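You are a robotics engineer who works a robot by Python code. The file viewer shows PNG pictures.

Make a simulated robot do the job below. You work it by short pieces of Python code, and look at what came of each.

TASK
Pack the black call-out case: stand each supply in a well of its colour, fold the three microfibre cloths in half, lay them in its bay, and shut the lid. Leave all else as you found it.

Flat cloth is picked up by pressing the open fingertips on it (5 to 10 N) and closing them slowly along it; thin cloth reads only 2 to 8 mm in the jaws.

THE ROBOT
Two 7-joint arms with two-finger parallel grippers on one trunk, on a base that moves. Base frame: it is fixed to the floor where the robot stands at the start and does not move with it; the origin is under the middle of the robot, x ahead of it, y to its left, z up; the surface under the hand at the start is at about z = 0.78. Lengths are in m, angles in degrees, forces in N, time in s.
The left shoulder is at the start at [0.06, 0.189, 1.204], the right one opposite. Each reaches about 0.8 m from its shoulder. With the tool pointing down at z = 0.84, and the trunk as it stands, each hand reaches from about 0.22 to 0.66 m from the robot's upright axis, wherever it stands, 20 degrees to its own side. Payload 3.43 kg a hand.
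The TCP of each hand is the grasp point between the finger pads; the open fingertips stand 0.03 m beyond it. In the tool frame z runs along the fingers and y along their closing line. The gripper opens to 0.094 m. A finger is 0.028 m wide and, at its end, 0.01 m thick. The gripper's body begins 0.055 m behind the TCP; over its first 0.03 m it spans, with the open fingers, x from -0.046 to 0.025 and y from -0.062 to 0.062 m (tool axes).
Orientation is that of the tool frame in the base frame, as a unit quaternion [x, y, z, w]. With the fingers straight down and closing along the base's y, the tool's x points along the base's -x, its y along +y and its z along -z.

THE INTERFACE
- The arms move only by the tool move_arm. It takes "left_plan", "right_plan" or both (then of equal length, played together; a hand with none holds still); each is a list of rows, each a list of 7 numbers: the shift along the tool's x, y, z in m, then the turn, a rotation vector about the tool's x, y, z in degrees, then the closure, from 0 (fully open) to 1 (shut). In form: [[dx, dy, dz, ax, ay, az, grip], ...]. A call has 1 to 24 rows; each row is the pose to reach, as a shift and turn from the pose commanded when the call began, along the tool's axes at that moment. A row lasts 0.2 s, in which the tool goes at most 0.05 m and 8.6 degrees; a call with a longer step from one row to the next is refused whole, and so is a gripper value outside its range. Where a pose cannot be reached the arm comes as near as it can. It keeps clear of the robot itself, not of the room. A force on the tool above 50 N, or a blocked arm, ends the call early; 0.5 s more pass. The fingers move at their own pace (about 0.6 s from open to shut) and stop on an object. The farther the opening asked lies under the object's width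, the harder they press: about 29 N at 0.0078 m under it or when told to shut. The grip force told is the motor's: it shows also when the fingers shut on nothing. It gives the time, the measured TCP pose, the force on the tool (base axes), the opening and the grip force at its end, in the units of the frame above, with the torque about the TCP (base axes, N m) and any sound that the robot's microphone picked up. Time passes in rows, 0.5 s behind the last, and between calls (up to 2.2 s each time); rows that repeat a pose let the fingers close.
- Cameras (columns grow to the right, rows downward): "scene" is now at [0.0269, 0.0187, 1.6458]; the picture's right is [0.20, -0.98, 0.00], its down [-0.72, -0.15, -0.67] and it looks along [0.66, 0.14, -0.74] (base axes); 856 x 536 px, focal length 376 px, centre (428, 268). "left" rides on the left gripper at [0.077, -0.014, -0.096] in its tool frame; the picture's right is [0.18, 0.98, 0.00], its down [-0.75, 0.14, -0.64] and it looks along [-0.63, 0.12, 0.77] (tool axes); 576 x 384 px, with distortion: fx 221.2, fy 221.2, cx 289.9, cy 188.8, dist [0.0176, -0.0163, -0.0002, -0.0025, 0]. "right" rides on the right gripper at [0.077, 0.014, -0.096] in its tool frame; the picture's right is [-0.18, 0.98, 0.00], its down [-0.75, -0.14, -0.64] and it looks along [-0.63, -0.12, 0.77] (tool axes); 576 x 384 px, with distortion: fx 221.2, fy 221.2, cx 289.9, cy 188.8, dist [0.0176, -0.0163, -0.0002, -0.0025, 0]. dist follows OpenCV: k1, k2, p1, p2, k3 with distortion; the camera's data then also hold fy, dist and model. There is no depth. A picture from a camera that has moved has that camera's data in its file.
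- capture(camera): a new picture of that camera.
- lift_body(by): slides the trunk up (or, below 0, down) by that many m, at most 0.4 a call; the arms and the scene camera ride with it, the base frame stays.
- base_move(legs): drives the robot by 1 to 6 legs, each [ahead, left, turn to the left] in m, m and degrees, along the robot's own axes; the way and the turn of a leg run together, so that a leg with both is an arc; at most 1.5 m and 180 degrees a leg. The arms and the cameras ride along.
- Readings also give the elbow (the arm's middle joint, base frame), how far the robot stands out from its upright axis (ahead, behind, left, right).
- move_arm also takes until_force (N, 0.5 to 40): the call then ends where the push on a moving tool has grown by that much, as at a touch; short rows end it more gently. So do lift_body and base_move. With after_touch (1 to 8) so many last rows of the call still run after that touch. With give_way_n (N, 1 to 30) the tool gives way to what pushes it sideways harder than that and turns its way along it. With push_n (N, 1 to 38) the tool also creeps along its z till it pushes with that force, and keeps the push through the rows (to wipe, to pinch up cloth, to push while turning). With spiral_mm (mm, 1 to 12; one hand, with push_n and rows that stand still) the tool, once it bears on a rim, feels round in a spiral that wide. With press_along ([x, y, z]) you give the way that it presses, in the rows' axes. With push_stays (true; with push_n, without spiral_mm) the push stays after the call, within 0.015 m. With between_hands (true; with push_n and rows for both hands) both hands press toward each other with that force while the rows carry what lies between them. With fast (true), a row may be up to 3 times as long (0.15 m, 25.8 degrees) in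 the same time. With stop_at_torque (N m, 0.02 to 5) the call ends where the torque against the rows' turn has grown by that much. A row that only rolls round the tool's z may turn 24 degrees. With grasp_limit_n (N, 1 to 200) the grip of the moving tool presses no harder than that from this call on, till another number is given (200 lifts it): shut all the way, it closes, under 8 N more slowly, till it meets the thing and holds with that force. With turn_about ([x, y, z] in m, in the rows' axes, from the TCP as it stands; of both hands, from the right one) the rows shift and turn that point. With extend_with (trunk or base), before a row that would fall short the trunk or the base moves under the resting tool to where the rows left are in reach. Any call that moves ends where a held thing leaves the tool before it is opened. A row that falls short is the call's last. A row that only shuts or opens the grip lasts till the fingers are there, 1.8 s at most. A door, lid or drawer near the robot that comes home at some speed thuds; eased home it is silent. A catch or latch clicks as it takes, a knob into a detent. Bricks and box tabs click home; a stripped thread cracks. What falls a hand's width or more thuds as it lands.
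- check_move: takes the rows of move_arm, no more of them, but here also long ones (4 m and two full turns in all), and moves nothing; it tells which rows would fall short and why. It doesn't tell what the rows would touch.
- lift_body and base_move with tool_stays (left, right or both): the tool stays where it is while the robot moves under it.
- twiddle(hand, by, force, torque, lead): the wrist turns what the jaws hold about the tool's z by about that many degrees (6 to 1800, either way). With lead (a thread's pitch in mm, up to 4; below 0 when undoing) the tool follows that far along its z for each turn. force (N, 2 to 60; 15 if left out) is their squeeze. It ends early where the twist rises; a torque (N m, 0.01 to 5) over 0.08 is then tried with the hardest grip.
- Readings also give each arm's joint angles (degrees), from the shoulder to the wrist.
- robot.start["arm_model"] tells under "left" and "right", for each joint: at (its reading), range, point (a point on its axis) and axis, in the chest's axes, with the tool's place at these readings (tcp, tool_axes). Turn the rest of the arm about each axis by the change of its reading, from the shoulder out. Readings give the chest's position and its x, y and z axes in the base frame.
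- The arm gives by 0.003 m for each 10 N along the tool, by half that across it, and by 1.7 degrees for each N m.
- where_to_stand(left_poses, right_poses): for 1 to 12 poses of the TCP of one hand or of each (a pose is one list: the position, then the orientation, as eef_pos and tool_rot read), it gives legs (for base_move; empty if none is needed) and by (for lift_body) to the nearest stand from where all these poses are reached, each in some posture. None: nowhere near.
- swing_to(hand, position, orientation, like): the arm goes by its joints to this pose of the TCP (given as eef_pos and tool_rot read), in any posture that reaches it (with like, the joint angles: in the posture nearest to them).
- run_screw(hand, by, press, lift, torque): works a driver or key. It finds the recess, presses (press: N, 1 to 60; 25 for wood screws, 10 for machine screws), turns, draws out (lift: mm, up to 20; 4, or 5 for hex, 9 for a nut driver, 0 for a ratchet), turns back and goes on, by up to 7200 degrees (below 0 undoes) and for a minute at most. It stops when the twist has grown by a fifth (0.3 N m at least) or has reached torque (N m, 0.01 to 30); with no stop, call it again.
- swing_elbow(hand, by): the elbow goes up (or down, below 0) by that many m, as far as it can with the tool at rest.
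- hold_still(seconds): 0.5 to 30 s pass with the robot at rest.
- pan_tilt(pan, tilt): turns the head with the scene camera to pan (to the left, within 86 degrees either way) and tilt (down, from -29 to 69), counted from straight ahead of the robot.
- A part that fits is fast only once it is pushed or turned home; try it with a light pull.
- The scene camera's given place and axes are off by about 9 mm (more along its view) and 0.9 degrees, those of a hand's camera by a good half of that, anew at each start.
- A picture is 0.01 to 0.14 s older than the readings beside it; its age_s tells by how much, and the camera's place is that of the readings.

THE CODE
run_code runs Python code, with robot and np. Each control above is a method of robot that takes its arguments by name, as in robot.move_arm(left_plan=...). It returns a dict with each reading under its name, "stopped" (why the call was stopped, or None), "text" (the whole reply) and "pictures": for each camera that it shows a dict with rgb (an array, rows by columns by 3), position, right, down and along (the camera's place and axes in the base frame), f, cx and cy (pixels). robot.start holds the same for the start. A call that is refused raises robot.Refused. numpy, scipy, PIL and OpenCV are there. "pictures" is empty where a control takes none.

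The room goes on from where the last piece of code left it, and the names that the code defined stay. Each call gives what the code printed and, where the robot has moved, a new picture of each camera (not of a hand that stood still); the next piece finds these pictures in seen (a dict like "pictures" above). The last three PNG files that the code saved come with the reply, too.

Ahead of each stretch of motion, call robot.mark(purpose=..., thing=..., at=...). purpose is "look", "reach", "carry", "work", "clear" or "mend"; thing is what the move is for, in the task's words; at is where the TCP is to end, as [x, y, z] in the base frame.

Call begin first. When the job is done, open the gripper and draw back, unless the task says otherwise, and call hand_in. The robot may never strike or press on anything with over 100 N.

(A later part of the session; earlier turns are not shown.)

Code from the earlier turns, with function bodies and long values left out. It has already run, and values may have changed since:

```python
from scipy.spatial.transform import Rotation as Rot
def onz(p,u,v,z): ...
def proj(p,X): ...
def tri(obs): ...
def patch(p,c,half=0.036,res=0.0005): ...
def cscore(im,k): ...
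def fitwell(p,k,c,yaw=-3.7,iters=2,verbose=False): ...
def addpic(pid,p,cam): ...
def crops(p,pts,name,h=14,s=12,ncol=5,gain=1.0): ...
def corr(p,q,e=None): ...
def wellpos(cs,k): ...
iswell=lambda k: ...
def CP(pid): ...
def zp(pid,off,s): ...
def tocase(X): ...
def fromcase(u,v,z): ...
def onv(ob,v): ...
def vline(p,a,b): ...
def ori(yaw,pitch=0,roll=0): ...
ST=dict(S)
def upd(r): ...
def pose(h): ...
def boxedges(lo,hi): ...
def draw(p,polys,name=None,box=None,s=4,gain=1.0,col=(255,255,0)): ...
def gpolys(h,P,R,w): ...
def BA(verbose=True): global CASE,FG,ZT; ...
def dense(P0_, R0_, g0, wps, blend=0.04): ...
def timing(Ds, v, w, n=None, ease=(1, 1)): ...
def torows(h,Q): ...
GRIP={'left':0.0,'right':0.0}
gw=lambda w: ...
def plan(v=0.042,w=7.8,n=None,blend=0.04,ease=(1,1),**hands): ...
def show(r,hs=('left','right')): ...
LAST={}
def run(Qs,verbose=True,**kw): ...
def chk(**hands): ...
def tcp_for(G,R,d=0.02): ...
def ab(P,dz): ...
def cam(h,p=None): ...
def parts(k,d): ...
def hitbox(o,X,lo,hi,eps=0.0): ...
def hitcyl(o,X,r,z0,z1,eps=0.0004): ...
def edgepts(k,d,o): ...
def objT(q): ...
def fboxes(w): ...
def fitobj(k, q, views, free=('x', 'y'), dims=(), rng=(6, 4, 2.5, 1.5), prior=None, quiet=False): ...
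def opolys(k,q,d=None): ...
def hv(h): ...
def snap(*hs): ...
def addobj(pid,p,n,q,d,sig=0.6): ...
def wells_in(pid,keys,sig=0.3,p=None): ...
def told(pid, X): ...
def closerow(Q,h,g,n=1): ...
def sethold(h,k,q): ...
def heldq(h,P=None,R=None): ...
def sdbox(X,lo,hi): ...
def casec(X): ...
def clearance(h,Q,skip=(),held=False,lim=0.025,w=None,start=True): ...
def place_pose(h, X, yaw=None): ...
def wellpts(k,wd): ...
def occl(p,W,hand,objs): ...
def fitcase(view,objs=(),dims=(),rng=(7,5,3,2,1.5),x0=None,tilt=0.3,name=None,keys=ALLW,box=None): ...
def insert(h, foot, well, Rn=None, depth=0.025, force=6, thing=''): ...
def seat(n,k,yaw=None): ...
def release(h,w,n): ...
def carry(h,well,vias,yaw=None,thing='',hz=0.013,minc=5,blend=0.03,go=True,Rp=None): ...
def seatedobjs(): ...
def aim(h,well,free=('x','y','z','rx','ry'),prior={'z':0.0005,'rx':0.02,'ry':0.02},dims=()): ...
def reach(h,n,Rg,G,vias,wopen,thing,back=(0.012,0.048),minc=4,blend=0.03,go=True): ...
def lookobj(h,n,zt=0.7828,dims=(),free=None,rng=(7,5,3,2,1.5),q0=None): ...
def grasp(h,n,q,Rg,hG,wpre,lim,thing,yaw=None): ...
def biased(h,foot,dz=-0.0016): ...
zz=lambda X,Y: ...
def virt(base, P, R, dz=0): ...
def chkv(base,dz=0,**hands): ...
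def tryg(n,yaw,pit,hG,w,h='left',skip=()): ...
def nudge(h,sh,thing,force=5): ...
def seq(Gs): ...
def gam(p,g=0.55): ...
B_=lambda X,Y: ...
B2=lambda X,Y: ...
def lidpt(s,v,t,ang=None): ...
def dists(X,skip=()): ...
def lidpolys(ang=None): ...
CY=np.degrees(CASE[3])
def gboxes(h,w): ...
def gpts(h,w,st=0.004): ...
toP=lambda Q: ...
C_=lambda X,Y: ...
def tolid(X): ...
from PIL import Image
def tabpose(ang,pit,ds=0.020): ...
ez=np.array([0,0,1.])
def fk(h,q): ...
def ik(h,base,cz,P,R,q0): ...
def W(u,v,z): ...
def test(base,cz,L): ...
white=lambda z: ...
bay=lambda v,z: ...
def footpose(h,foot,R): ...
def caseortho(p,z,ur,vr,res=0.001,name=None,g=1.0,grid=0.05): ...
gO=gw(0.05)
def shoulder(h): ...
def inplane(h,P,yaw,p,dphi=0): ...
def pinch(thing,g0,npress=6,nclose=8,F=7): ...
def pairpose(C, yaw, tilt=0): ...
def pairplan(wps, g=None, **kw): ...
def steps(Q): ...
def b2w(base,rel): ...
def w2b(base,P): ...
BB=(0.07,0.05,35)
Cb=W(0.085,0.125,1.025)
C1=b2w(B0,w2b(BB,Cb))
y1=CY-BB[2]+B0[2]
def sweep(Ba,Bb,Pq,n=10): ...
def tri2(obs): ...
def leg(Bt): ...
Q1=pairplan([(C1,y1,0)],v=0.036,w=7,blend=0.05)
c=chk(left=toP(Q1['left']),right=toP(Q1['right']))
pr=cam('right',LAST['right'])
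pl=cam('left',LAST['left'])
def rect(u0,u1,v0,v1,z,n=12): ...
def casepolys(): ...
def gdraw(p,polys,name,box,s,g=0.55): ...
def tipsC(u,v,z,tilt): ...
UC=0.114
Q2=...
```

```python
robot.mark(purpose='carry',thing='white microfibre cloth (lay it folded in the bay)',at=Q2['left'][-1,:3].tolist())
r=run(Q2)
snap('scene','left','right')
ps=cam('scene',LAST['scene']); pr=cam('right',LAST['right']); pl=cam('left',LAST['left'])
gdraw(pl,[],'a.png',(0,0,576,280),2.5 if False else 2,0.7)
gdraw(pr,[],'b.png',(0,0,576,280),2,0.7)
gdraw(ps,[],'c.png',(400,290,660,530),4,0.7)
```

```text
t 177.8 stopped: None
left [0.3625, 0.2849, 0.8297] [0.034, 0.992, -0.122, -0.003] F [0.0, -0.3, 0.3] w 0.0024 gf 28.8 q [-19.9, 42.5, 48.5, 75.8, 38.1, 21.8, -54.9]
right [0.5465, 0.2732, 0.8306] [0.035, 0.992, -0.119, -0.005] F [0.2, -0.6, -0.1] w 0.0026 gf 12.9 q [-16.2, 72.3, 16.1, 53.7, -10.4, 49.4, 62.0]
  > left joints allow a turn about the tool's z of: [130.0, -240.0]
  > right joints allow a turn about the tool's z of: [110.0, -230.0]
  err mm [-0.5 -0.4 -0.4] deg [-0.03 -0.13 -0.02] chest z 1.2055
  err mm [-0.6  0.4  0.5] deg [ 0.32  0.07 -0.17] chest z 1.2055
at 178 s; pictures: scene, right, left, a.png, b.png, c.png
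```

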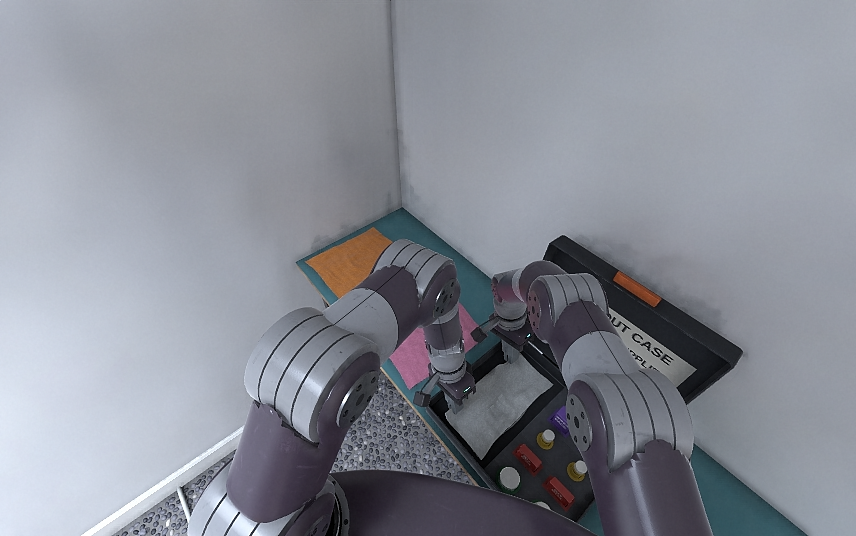

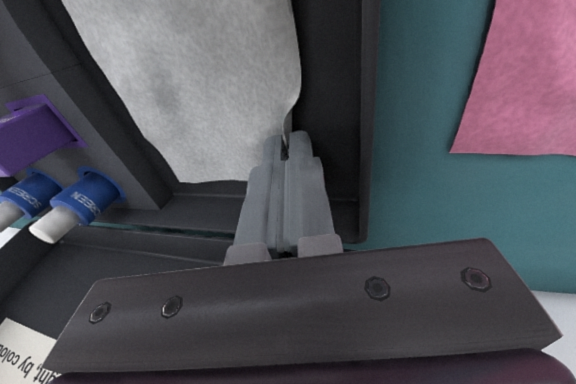

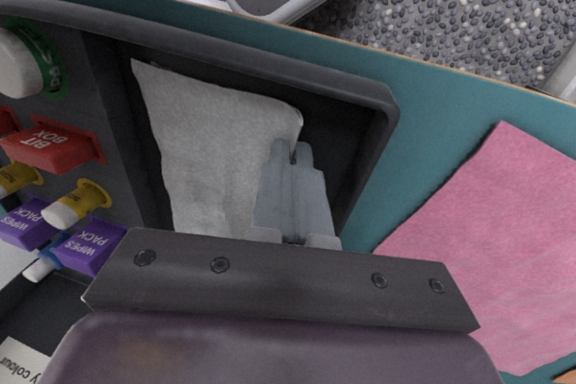

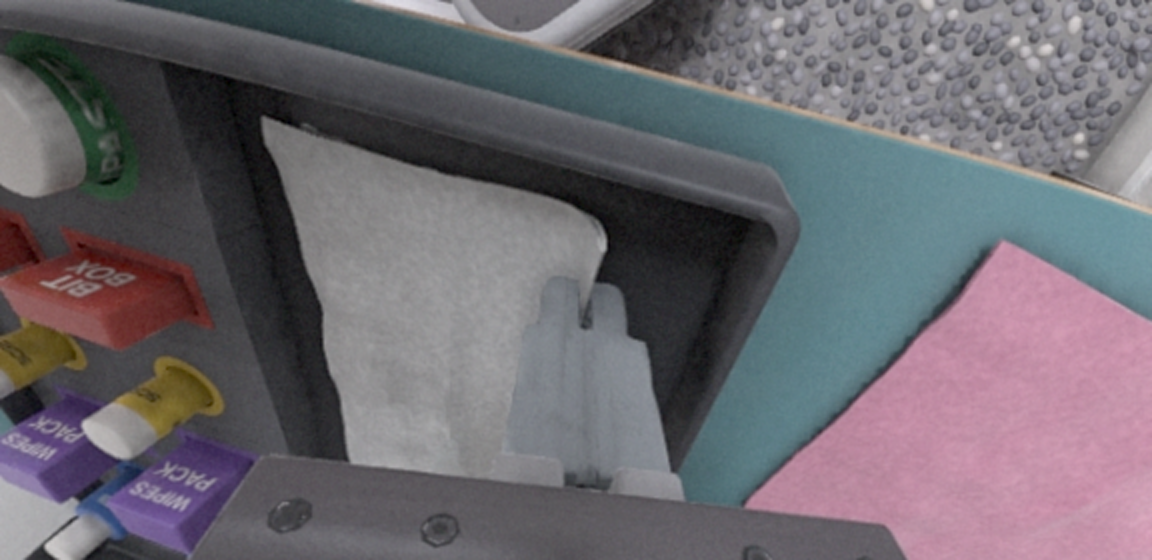

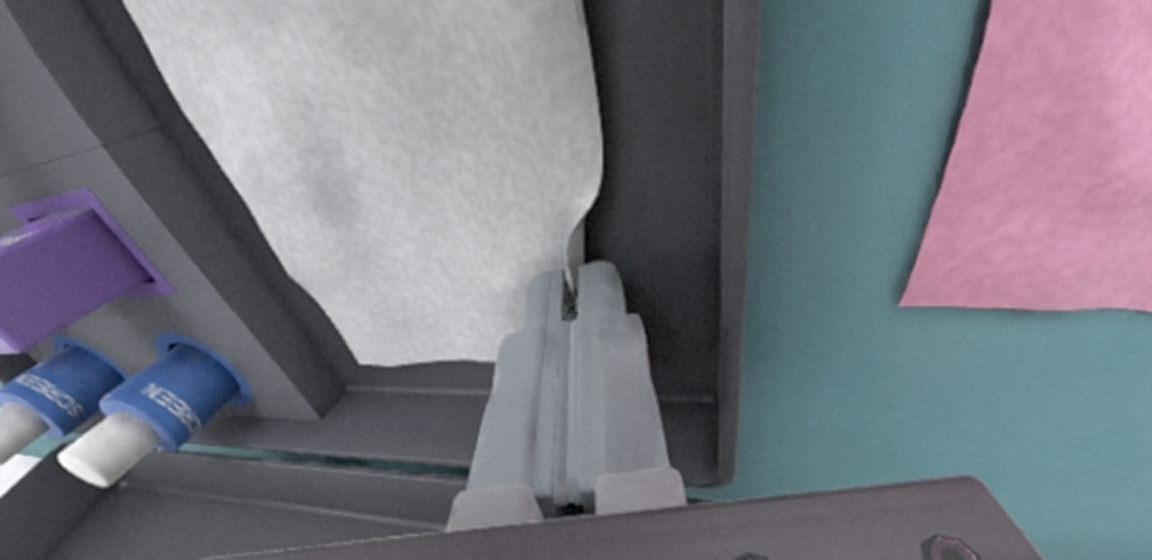

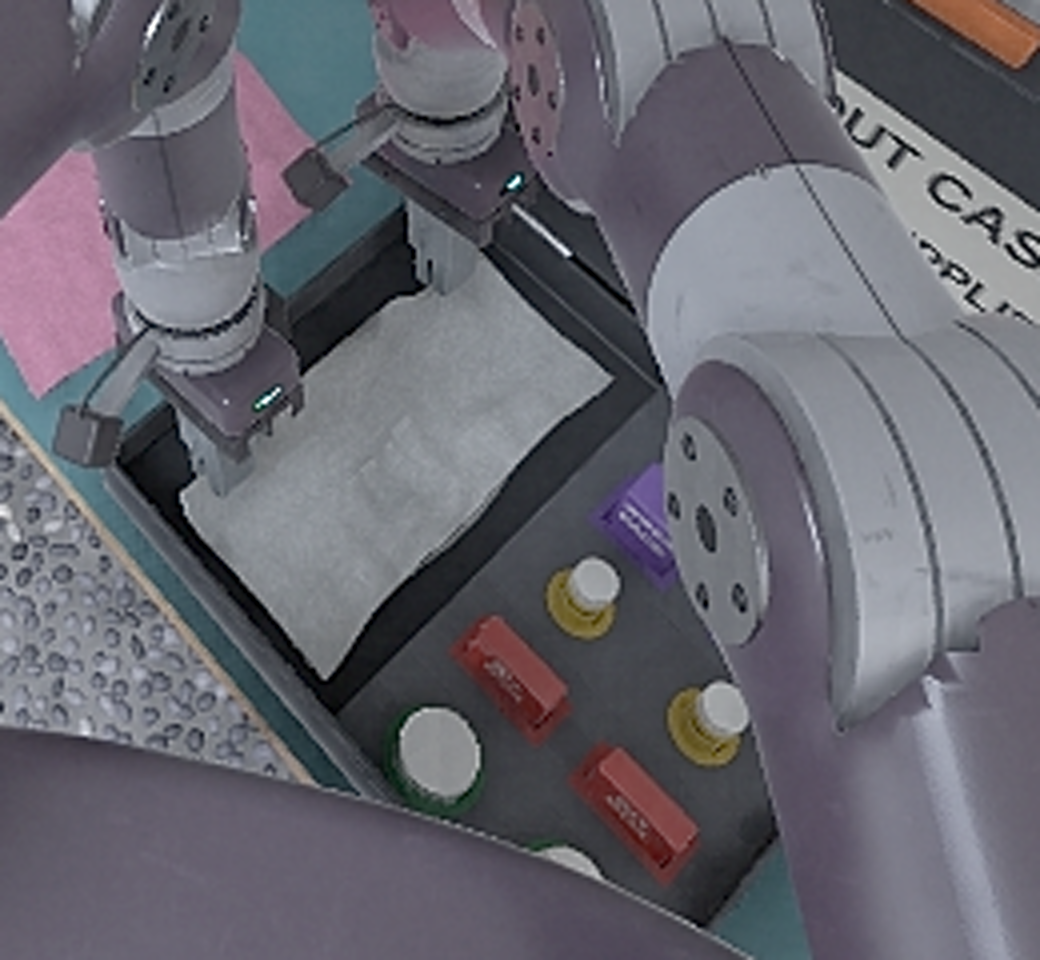

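```python
a=caseortho(pl,0.784,(-0.08,0.30),(0.30,0.70),0.0005,'a.png',g=0.8)
b=caseortho(pr,0.784,(-0.08,0.30),(0.30,0.70),0.0005,'b.png',g=0.8)
Image.fromarray(np.hstack([np.array(Image.open('a.png')),np.array(Image.open('b.png'))])).save('a.png')
g2=gw(0.02)
GRIP['left']=GRIP['right']=g2
Q3=pairplan([tipsC(UC,0.262,0.83,12)+(g2,),tipsC(UC-0.004,0.27,0.875,0)+(gO,)],v=0.022,blend=0.02)
for h in Q3:
    P_,R_=pose(h); Q3[h]=np.vstack([np.r_[P_,R_.as_quat(),g2],Q3[h]])
steps(Q3); print(np.round(Q3['left'][:,7],2))
c=chk(left=toP(Q3['left']),right=toP(Q3['right'])); print(c)
clearance('right',Q3['right']); clearance('left',Q3['left'])
GRIP['left']=GRIP['right']=1.0
```

```text
left 7 0.0175
right 7 0.0172
[0.79 0.79 0.78 0.72 0.6  0.51 0.47]
every row is in reach
clear mm (row): {'lid': (18, 0.0), 'rim': (7, 1.75), 'table': (15, 0.0)}
clear mm (row): {'rim': (8, 1.75), 'table': (14, 0.0)}
at 178 s; pictures: scene, b.png, a.png
```

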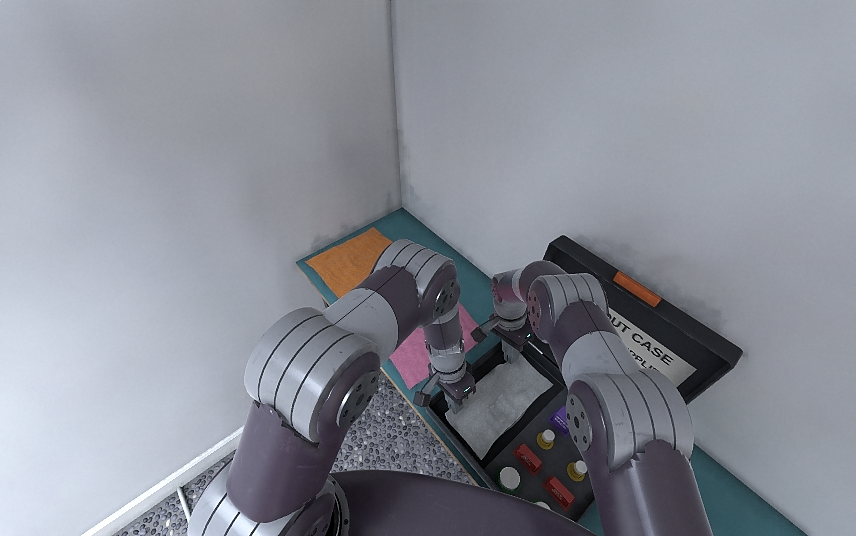

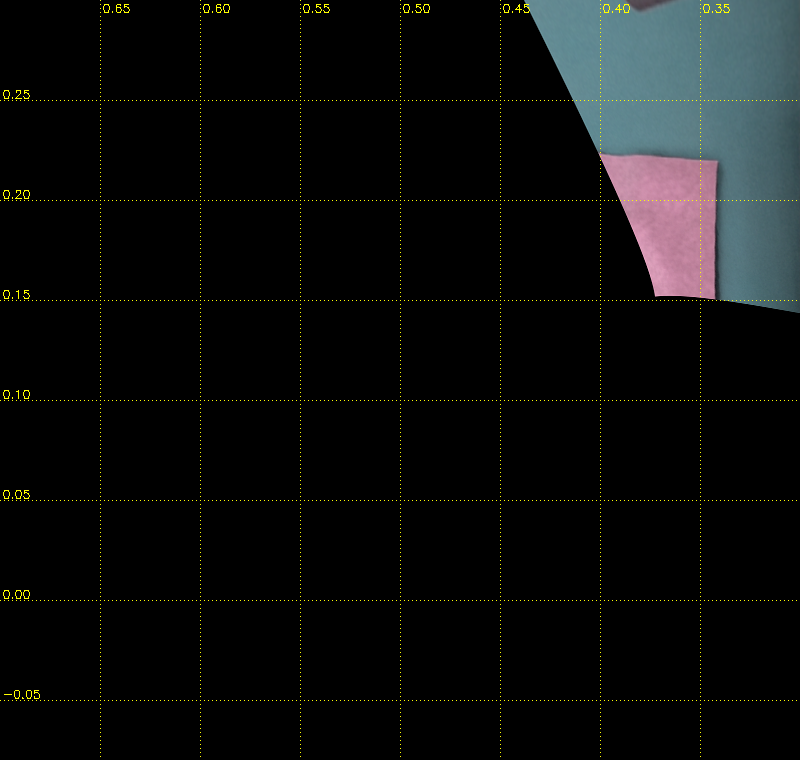

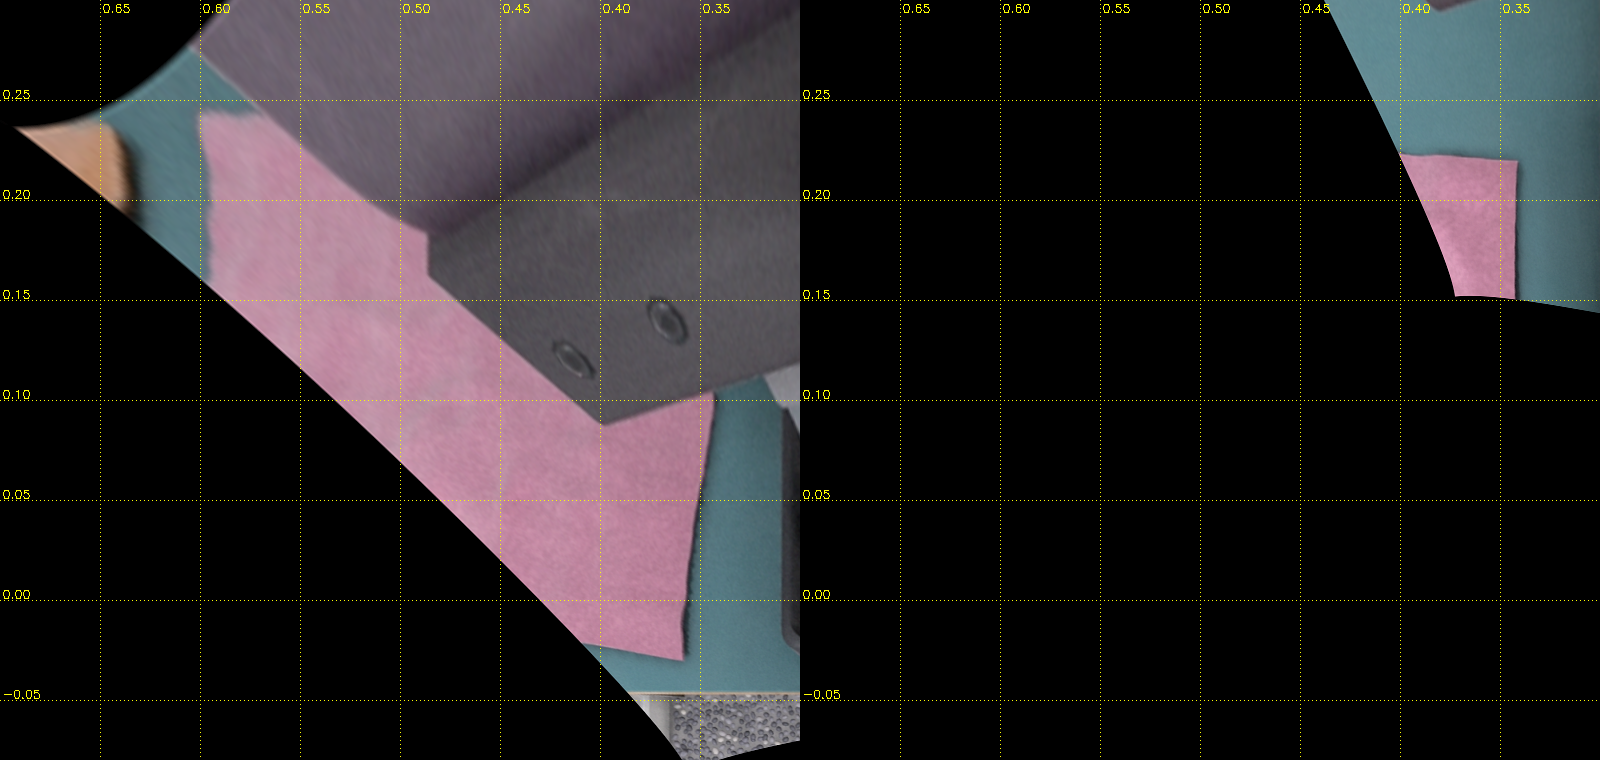

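```python
robot.mark(purpose='clear',thing='white microfibre cloth',at=Q3['left'][-1,:3].tolist())
r=run(Q3)
def looks(zb=0.795):
    global ps,pl,pr
    snap('scene','left','right')
    ps=cam('scene',LAST['scene']); pr=cam('right',LAST['right']); pl=cam('left',LAST['left'])
looks()
gdraw(ps,[],'c.png',(400,290,660,530),4,0.7)
gdraw(pl,[],'a.png',(0,0,576,280),2,0.7)
```

```text
t 179.9 stopped: None
left [0.3611, 0.2962, 0.9047] [0.032, 0.999, 0.0, -0.001] F [-0.2, 0.0, 0.0] w 0.0497 gf 0.1 q [-25.8, 32.2, 37.4, 95.5, -0.4, 15.0, -11.9]
right [0.544, 0.2843, 0.9042] [0.034, 0.999, -0.002, 0.0] F [0.4, -0.1, -0.2] w 0.0502 gf 0.1 q [-13.9, 52.2, 22.6, 69.9, -0.3, 35.4, 52.3]
  > left joints allow a turn about the tool's z of: [160.0, -180.0]
  > right joints allow a turn about the tool's z of: [120.0, -220.0]
  err mm [ 1.4 -0.1 -0.3] deg [0.   0.11 0.22] chest z 1.2055
  err mm [ 0.2  0.5 -0.8] deg [-0.23  0.01 -0.01] chest z 1.2055
at 180 s; pictures: scene, right, left, c.png, a.png
```

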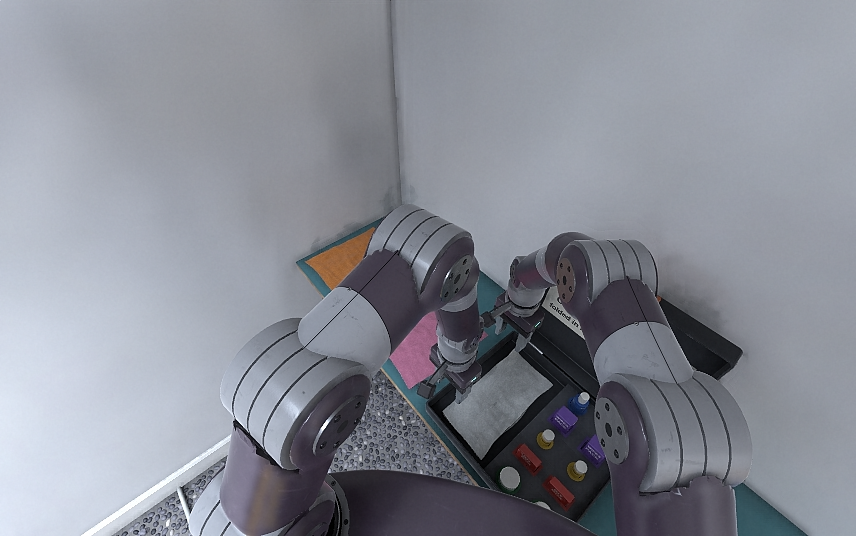

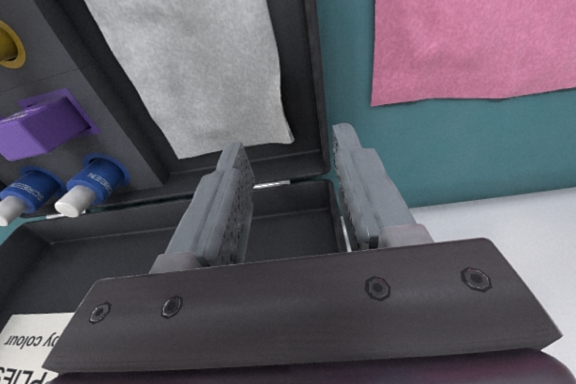

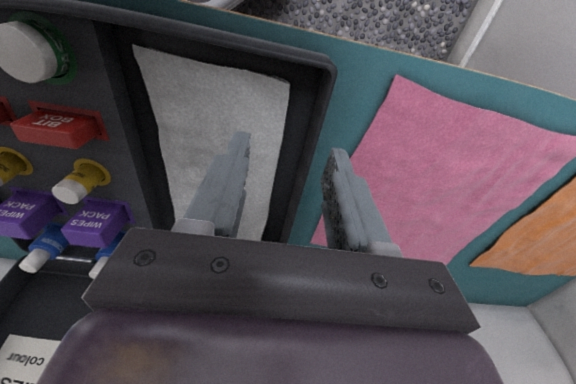

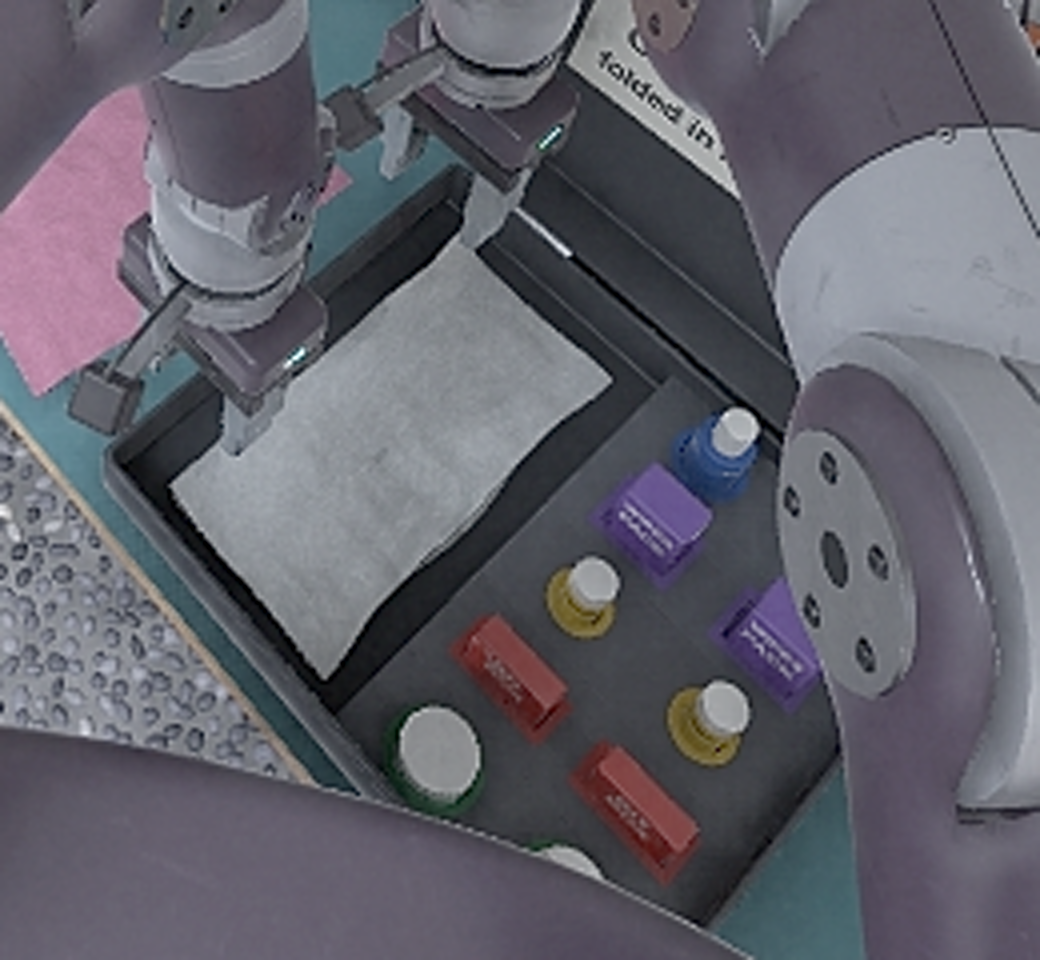

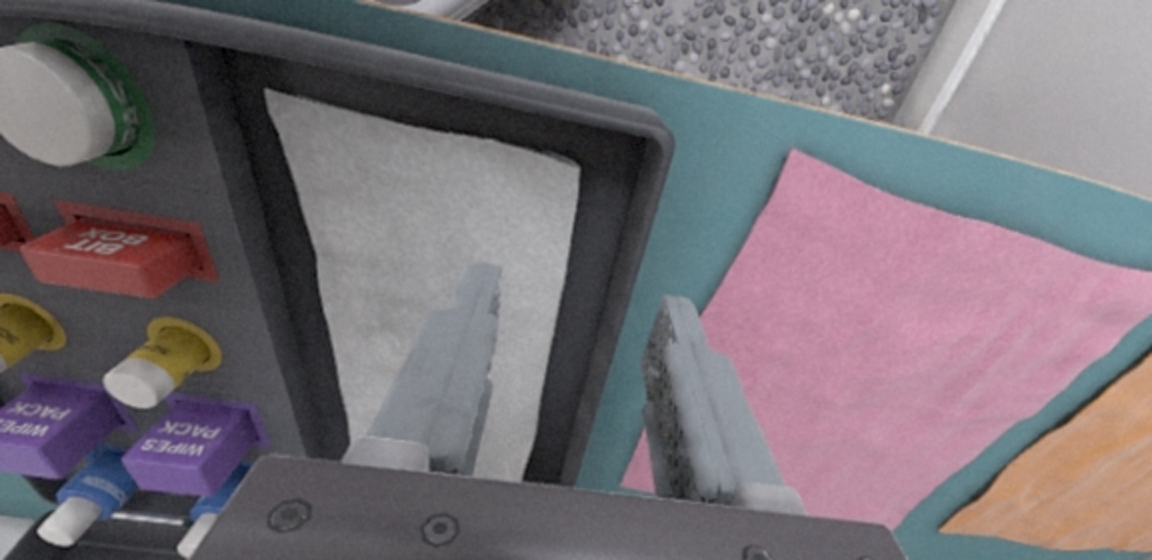

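```python
caseortho(ps,0.791,(-0.06,0.29),(0.08,0.33),0.0005,'a.png',g=0.8)
B=ST['robot x, y, heading']; BB=tuple(B)
Cn=(pose('left')[0]+pose('right')[0])/2
Ck=W(0.106,0.477,0.905)
BP=(B[0]+Ck[0]-Cn[0],B[1]+Ck[1]-Cn[1],B[2]); print(BP,leg(BP))
seqp=[pairpose(W(0.106,0.477,0.812),CY-3.7),pairpose(W(0.106,0.477,0.98),CY-3.7)]
c=chkv(BP,0,left=[s[0] for s in seqp],right=[s[1] for s in seqp]); print(c)
if 'every row' in c:
    robot.mark(purpose='reach',thing='pink microfibre cloth',at=pairpose(W(0.106,0.477,0.8215),CY-3.7)[0][0].tolist())
    r=robot.base_move(legs=[leg(BP)]); upd(r); show(r); print(ST['robot x, y, heading'])
    looks()
    a=caseortho(pl,0.784,(-0.08,0.30),(0.30,0.66),0.0005,'b.png',g=0.8)
    b=caseortho(pr,0.784,(-0.08,0.30),(0.30,0.66),0.0005,'c.png',g=0.8)
    Image.fromarray(np.hstack([np.array(Image.open('b.png')),np.array(Image.open('c.png'))])).save('b.png')
```

```text
(np.float64(0.08107329183543244), np.float64(0.2614153547603003), 34.3) [0.12409378508751889, 0.16545885067545502, 0.0]
every row is in reach
t 182.0 stopped: None
left [0.3743, 0.5057, 0.9046] [0.03, 1.0, -0.001, -0.001] F [-0.1, 0.2, 0.1] w 0.0497 gf 0.1 q [-25.8, 32.1, 37.4, 95.5, -0.2, 15.0, -12.0]
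right [0.5573, 0.4943, 0.904] [0.031, 1.0, -0.003, 0.0] F [0.2, -0.1, 0.4] w 0.0502 gf 0.1 q [-13.9, 52.3, 22.5, 69.8, -0.3, 35.5, 52.3]
[0.0862, 0.2592, 34.3]
at 182 s; pictures: scene, right, left, a.png, c.png, b.png
```

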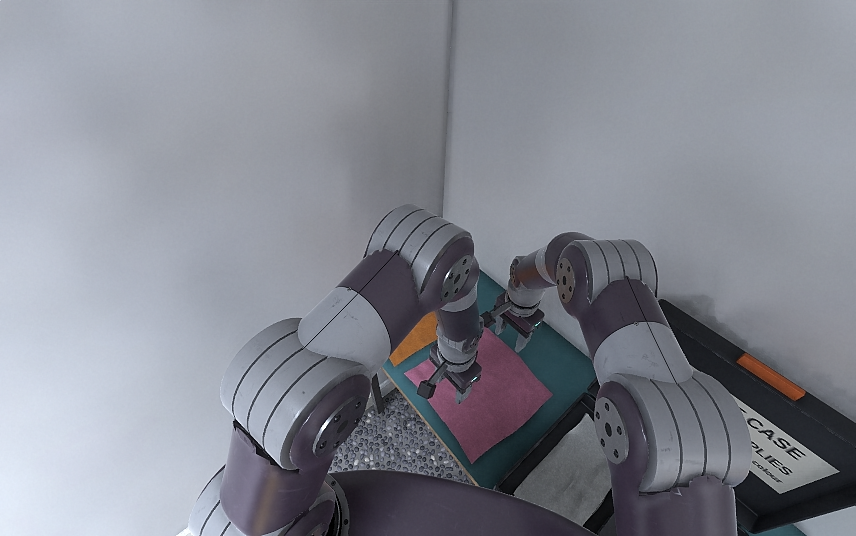

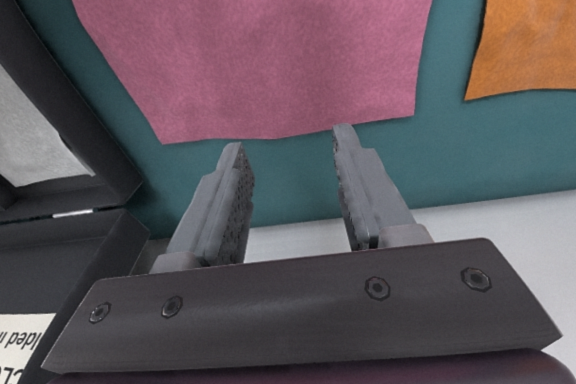

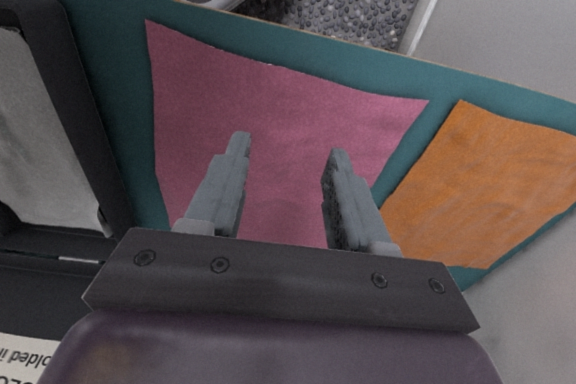

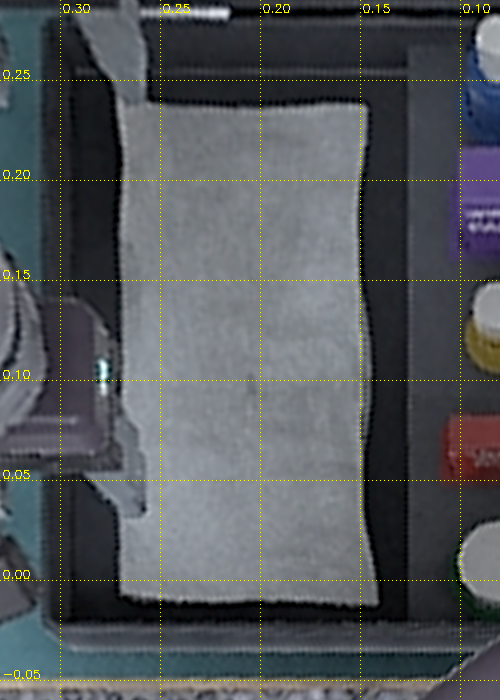

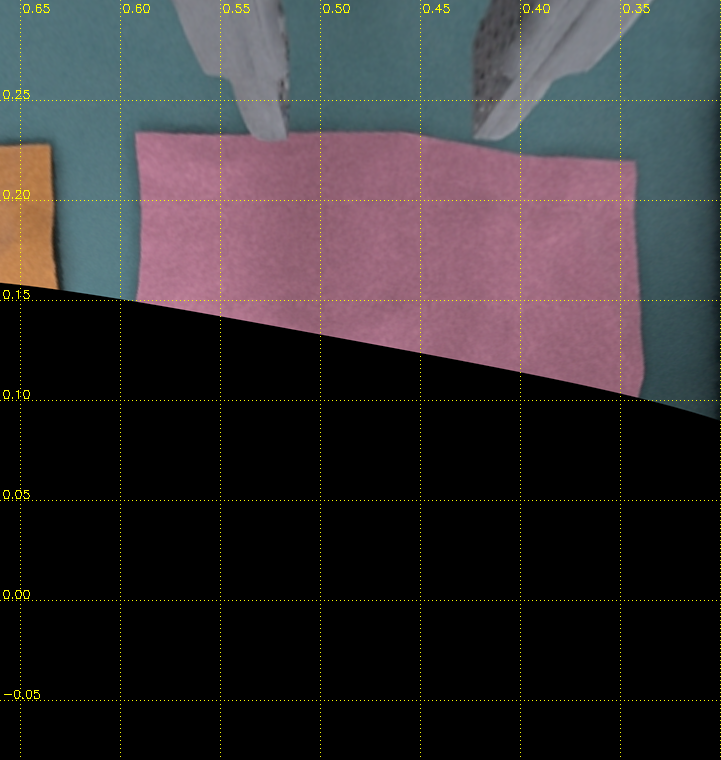

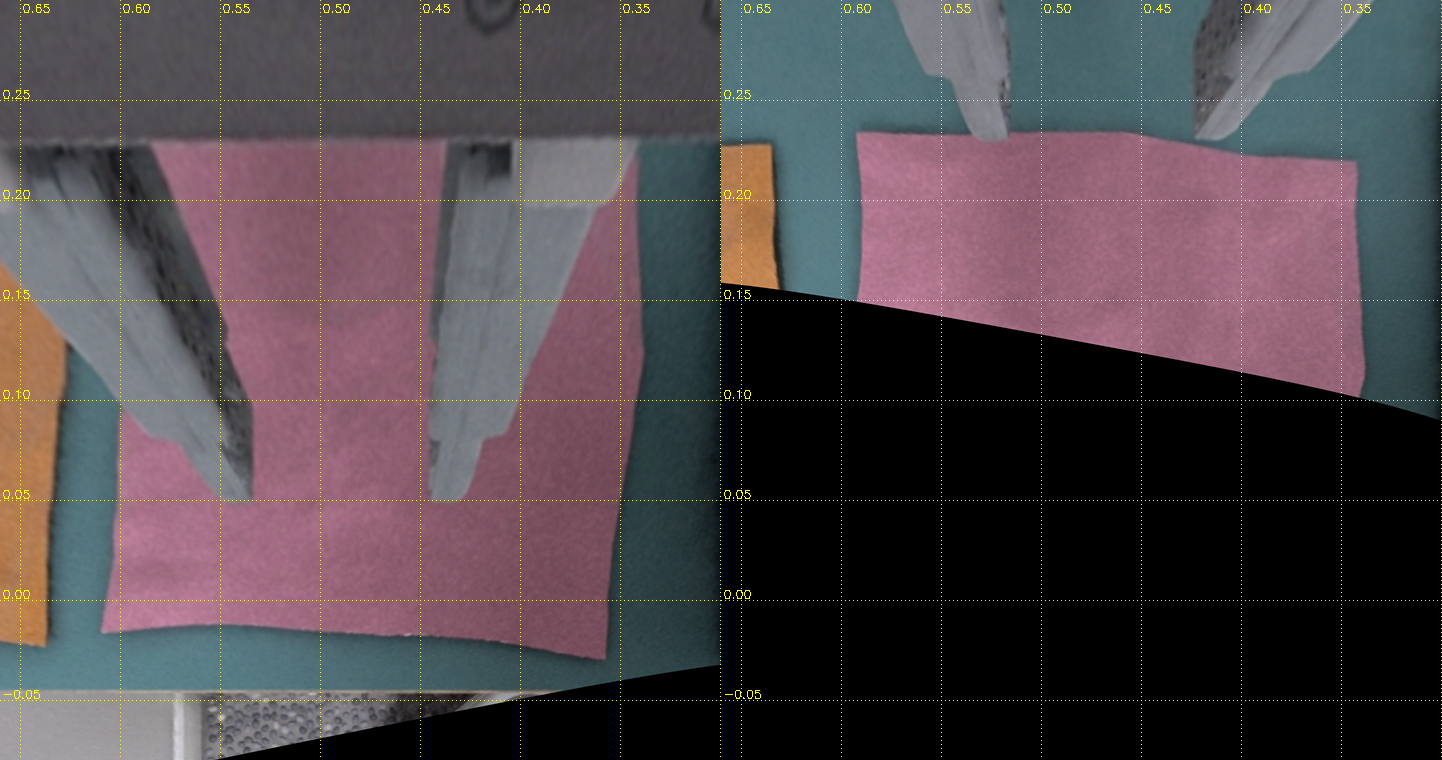

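```python
def pinch(thing,g0,npress=5,F=7):
    gs=[g0]*npress+[gw(w_) for w_ in [0.043,0.036,0.029,0.022,0.014]]+[1.0]
    rows=[[0,0,0,0,0,0,float(g)] for g in gs]
    r=robot.move_arm(left_plan=rows,right_plan=rows,push_n=F)
    GRIP['left']=GRIP['right']=1.0
    upd(r); show(r)
    return r
SP=0.1865
Ck=W(0.109,0.473,0.819); yk=CY-4.3
Q4=pairplan([(Ck+ez*0.03,yk,0),(Ck,yk,0)],v=0.025); steps(Q4)
c=chk(left=toP(Q4['left']),right=toP(Q4['right'])); print(c)
if 'every row' in c:
    robot.mark(purpose='reach',thing='pink microfibre cloth',at=(Q4['left'][-1,:3]-ez*0.007).tolist())
    r=run(Q4)
    print(tocase(pose('left')[0]),tocase(pose('right')[0]))
    r=pinch('pink microfibre cloth',gO)
```

```text
left 6 0.0196
right 6 0.0197
every row is in reach
t 183.6 stopped: None
left [0.3715, 0.5048, 0.8194] [0.07, 0.998, -0.001, 0.0] F [-0.1, 0.0, 0.0] w 0.0497 gf 0.1 q [-25.6, 46.7, 40.0, 85.7, 0.6, 7.5, -17.6]
right [0.5567, 0.4784, 0.8195] [0.07, 0.998, 0.001, 0.001] F [0.3, 0.0, 0.4] w 0.0502 gf 0.1 q [-12.7, 63.4, 24.5, 63.9, -0.1, 27.9, 55.3]
  > left joints allow a turn about the tool's z of: [150.0, -190.0]
  > right joints allow a turn about the tool's z of: [110.0, -220.0]
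  err mm [-0.7 -1.1  0.4] deg [-0.11  0.01  0.16] chest z 1.2055
  err mm [-0.1 -1.   0.5] deg [ 0.11 -0.12  0.16] chest z 1.2055
[0.0153 0.4788 0.8194] [0.2019 0.465  0.8195]
t 191.3 stopped: None
left [0.3726, 0.5053, 0.8112] [0.073, 0.997, 0.002, 0.002] F [1.2, 0.5, 7.1] w 0.0029 gf 3.1 q [-25.7, 48.4, 40.1, 84.3, -1.6, 6.9, -15.6]
right [0.5565, 0.4797, 0.8118] [0.072, 0.997, 0.002, 0.001] F [-1.4, -0.1, 7.1] w 0.0038 gf 3.7 q [-12.8, 65.1, 24.2, 62.5, 0.0, 27.9, 55.6]
  > left joints allow a turn about the tool's z of: [310.0, -190.0]
  > right joints allow a turn about the tool's z of: [110.0, -220.0]
at 191 s; pictures: scene, right, left
```

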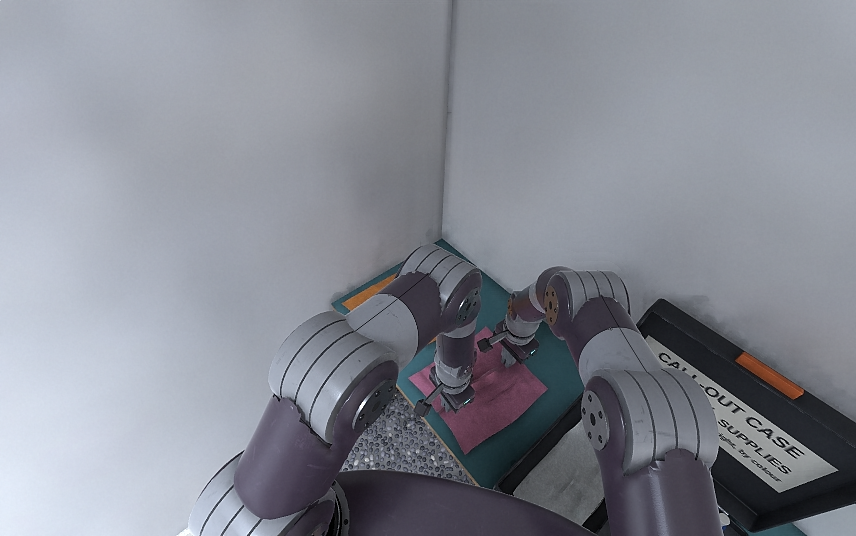

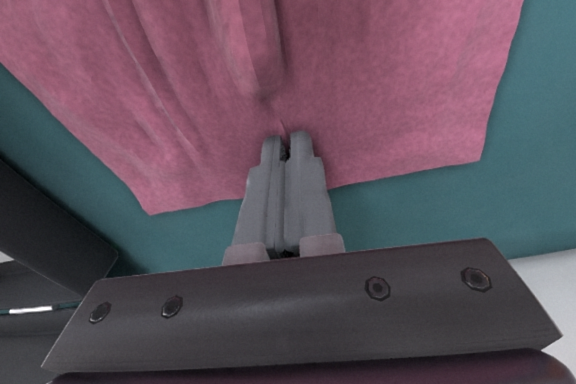

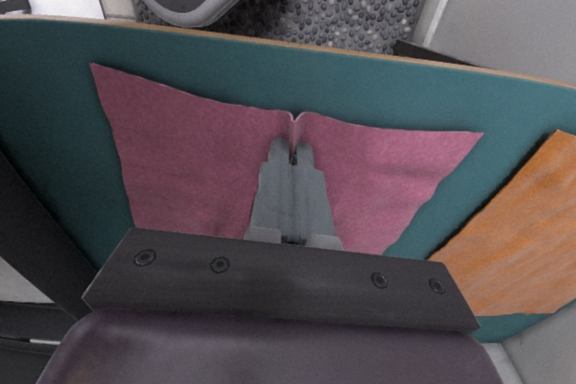

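```python
print(r['text'][:1500])
c=robot.hold_still(seconds=0.5); upd(c); show(c)
looks()
draw(pr,[],'a.png',(190,0,390,220),5,1.0)
draw(pl,[],'b.png',(190,60,390,240),5,1.3)
```

```text
time_s: 191.3
left_eef_pos: [0.3726, 0.5053, 0.8112]
left_tool_rot: [0.073, 0.997, 0.002, 0.002]
left_wrist_force: [1.2, 0.5, 7.1]
left_mean force: [0.65, 0.33, 6.17]
left_ft_torque: [0.02, -0.02, -0.01]
left_grip_width: 0.0029
left_grasp_force: 3.1
left_joint angles: [-25.7, 48.4, 40.1, 84.3, -1.6, 6.9, -15.6]
left_elbow: [0.303, 0.493, 1.2812]
right_eef_pos: [0.5565, 0.4797, 0.8118]
right_tool_rot: [0.072, 0.997, 0.002, 0.001]
right_wrist_force: [-1.4, -0.1, 7.1]
right_mean force: [-1.06, 0.09, 6.5]
right_ft_torque: [0.04, 0.01, 0.0]
right_grip_width: 0.0038
right_grasp_force: 3.7
right_joint angles: [-12.8, 65.1, 24.2, 62.5, 0.0, 27.9, 55.6]
right_elbow: [0.4481, 0.362, 1.24]
left joints allow a turn about the tool's z of: [310.0, -190.0]
right joints allow a turn about the tool's z of: [110.0, -220.0]
trunk travel left (down, up): [-0.778, 0.212]
robot x, y, heading: [0.0862, 0.2592, 34.3]
stands out: [0.56, 0.26, 0.28, 0.27]
chest position: [0.0866, 0.2617, 1.2056]
chest axes: [[0.8238, 0.5669, -0.0011], [-0.5669, 0.8238, 0.0], [0.0009, 0.0006, 1.0]]
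head pan, tilt: [11.8, 47.7]
t 191.8 stopped: None
left [0.3726, 0.5053, 0.8112] [0.073, 0.997, 0.002, 0.002] F [1.2, 0.4, 6.8] w 0.0029 gf 3.5 q [-25.7, 48.4, 40.1, 84.3, -1.6, 6.9, -15.6]
right [0.5565, 0.4797, 0.8118] [0.072, 0.997, 0.002, 0.001] F [-1.4, 0.2, 7.2] w 0.0038 gf 4.4 q [-12.8, 65.1, 24.2, 62.5, 0.0, 27.9, 55.6]
at 192 s; pictures: scene, a.png, b.png
```

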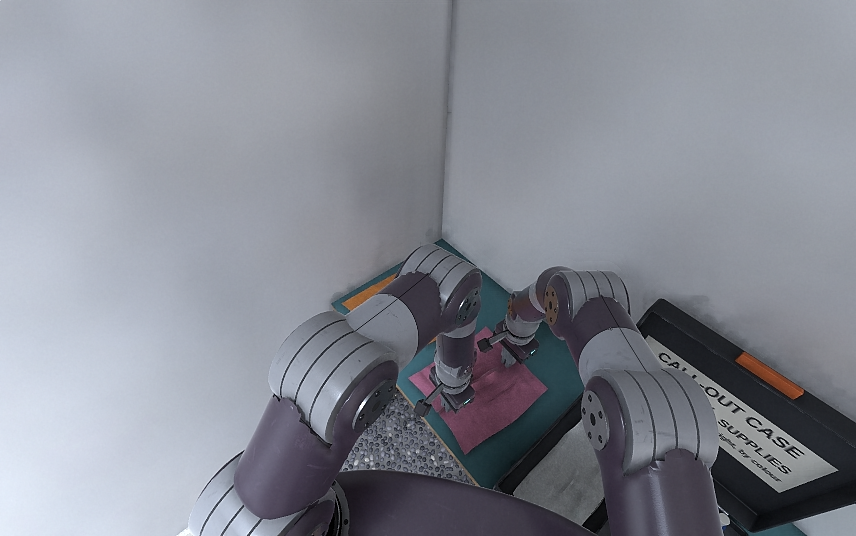

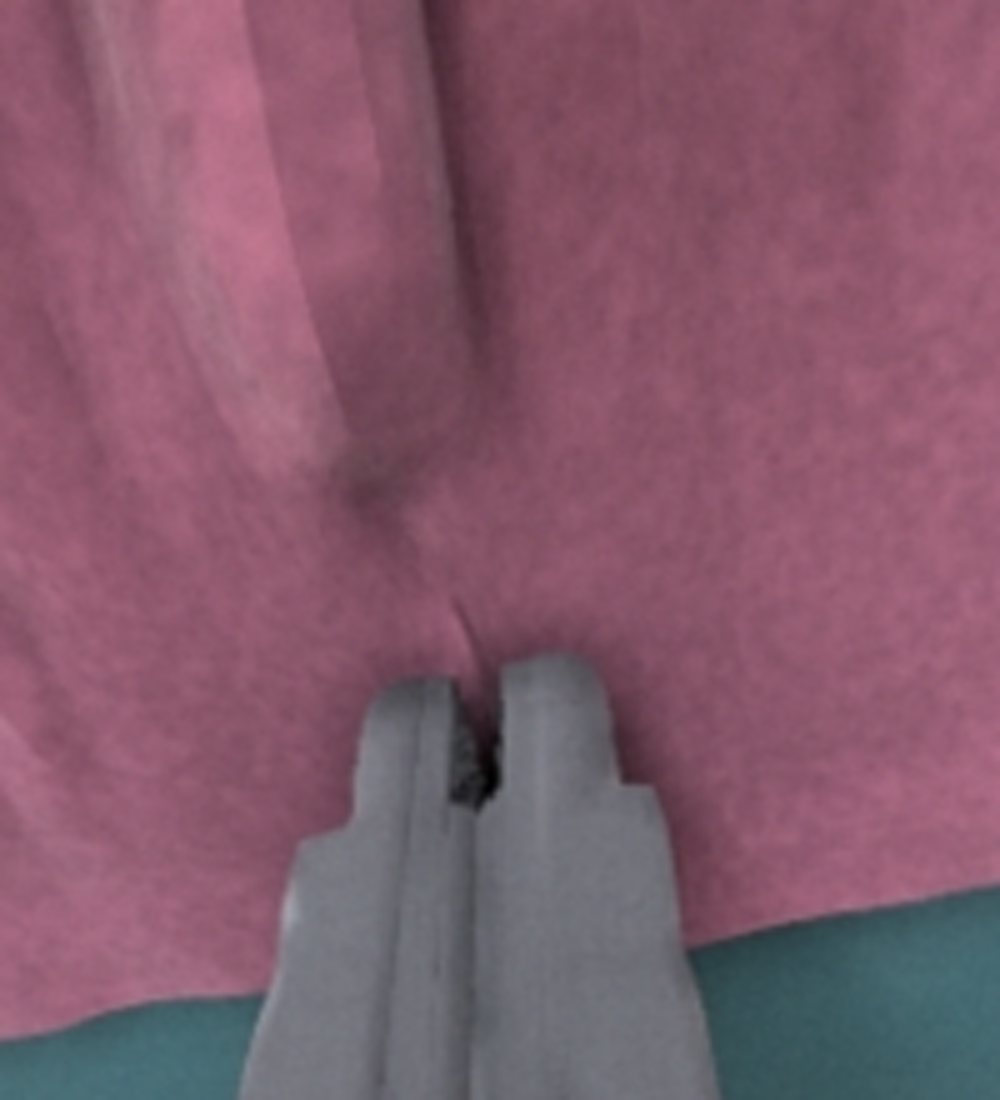

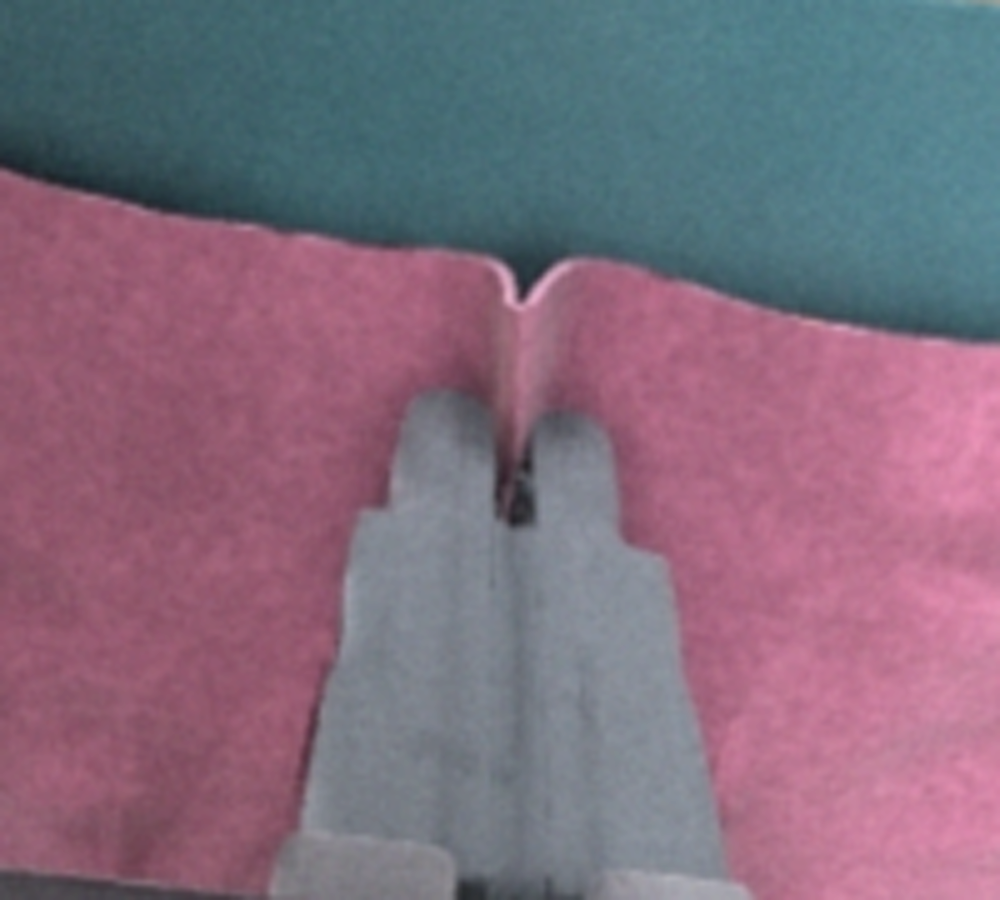

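```python
SP=0.1845
C0=(pose('left')[0]+pose('right')[0])/2
Q5=pairplan([(C0+ez*0.028,yk,0)],v=0.012,blend=0.05); steps(Q5)
robot.mark(purpose='work',thing='pink microfibre cloth (fold in half by lifting its midline)',at=(Q5['left'][-1,:3]+ez*0.15).tolist())
r=run(Q5)
```

```text
left 4 0.01
right 4 0.0098
t 193.2 stopped: None
left [0.3727, 0.5052, 0.8373] [0.07, 0.998, -0.001, -0.002] F [0.2, -0.1, -0.3] w 0.0024 gf 28.6 q [-25.6, 43.6, 39.5, 87.9, 0.3, 9.0, -17.3]
right [0.5564, 0.4781, 0.8375] [0.072, 0.997, 0.001, 0.0] F [-0.2, -0.1, 0.0] w 0.0024 gf 29.0 q [-12.7, 60.1, 24.9, 66.1, 0.1, 28.7, 55.4]
  > left joints allow a turn about the tool's z of: [150.0, -190.0]
  > right joints allow a turn about the tool's z of: [110.0, -220.0]
  err mm [-0.5 -0.4 -2.2] deg [-0.1   0.24  0.16] chest z 1.2054
  err mm [ 0.5 -1.3 -2. ] deg [ 0.11 -0.01 -0.07] chest z 1.2054
at 193 s; pictures: scene, right, left
```

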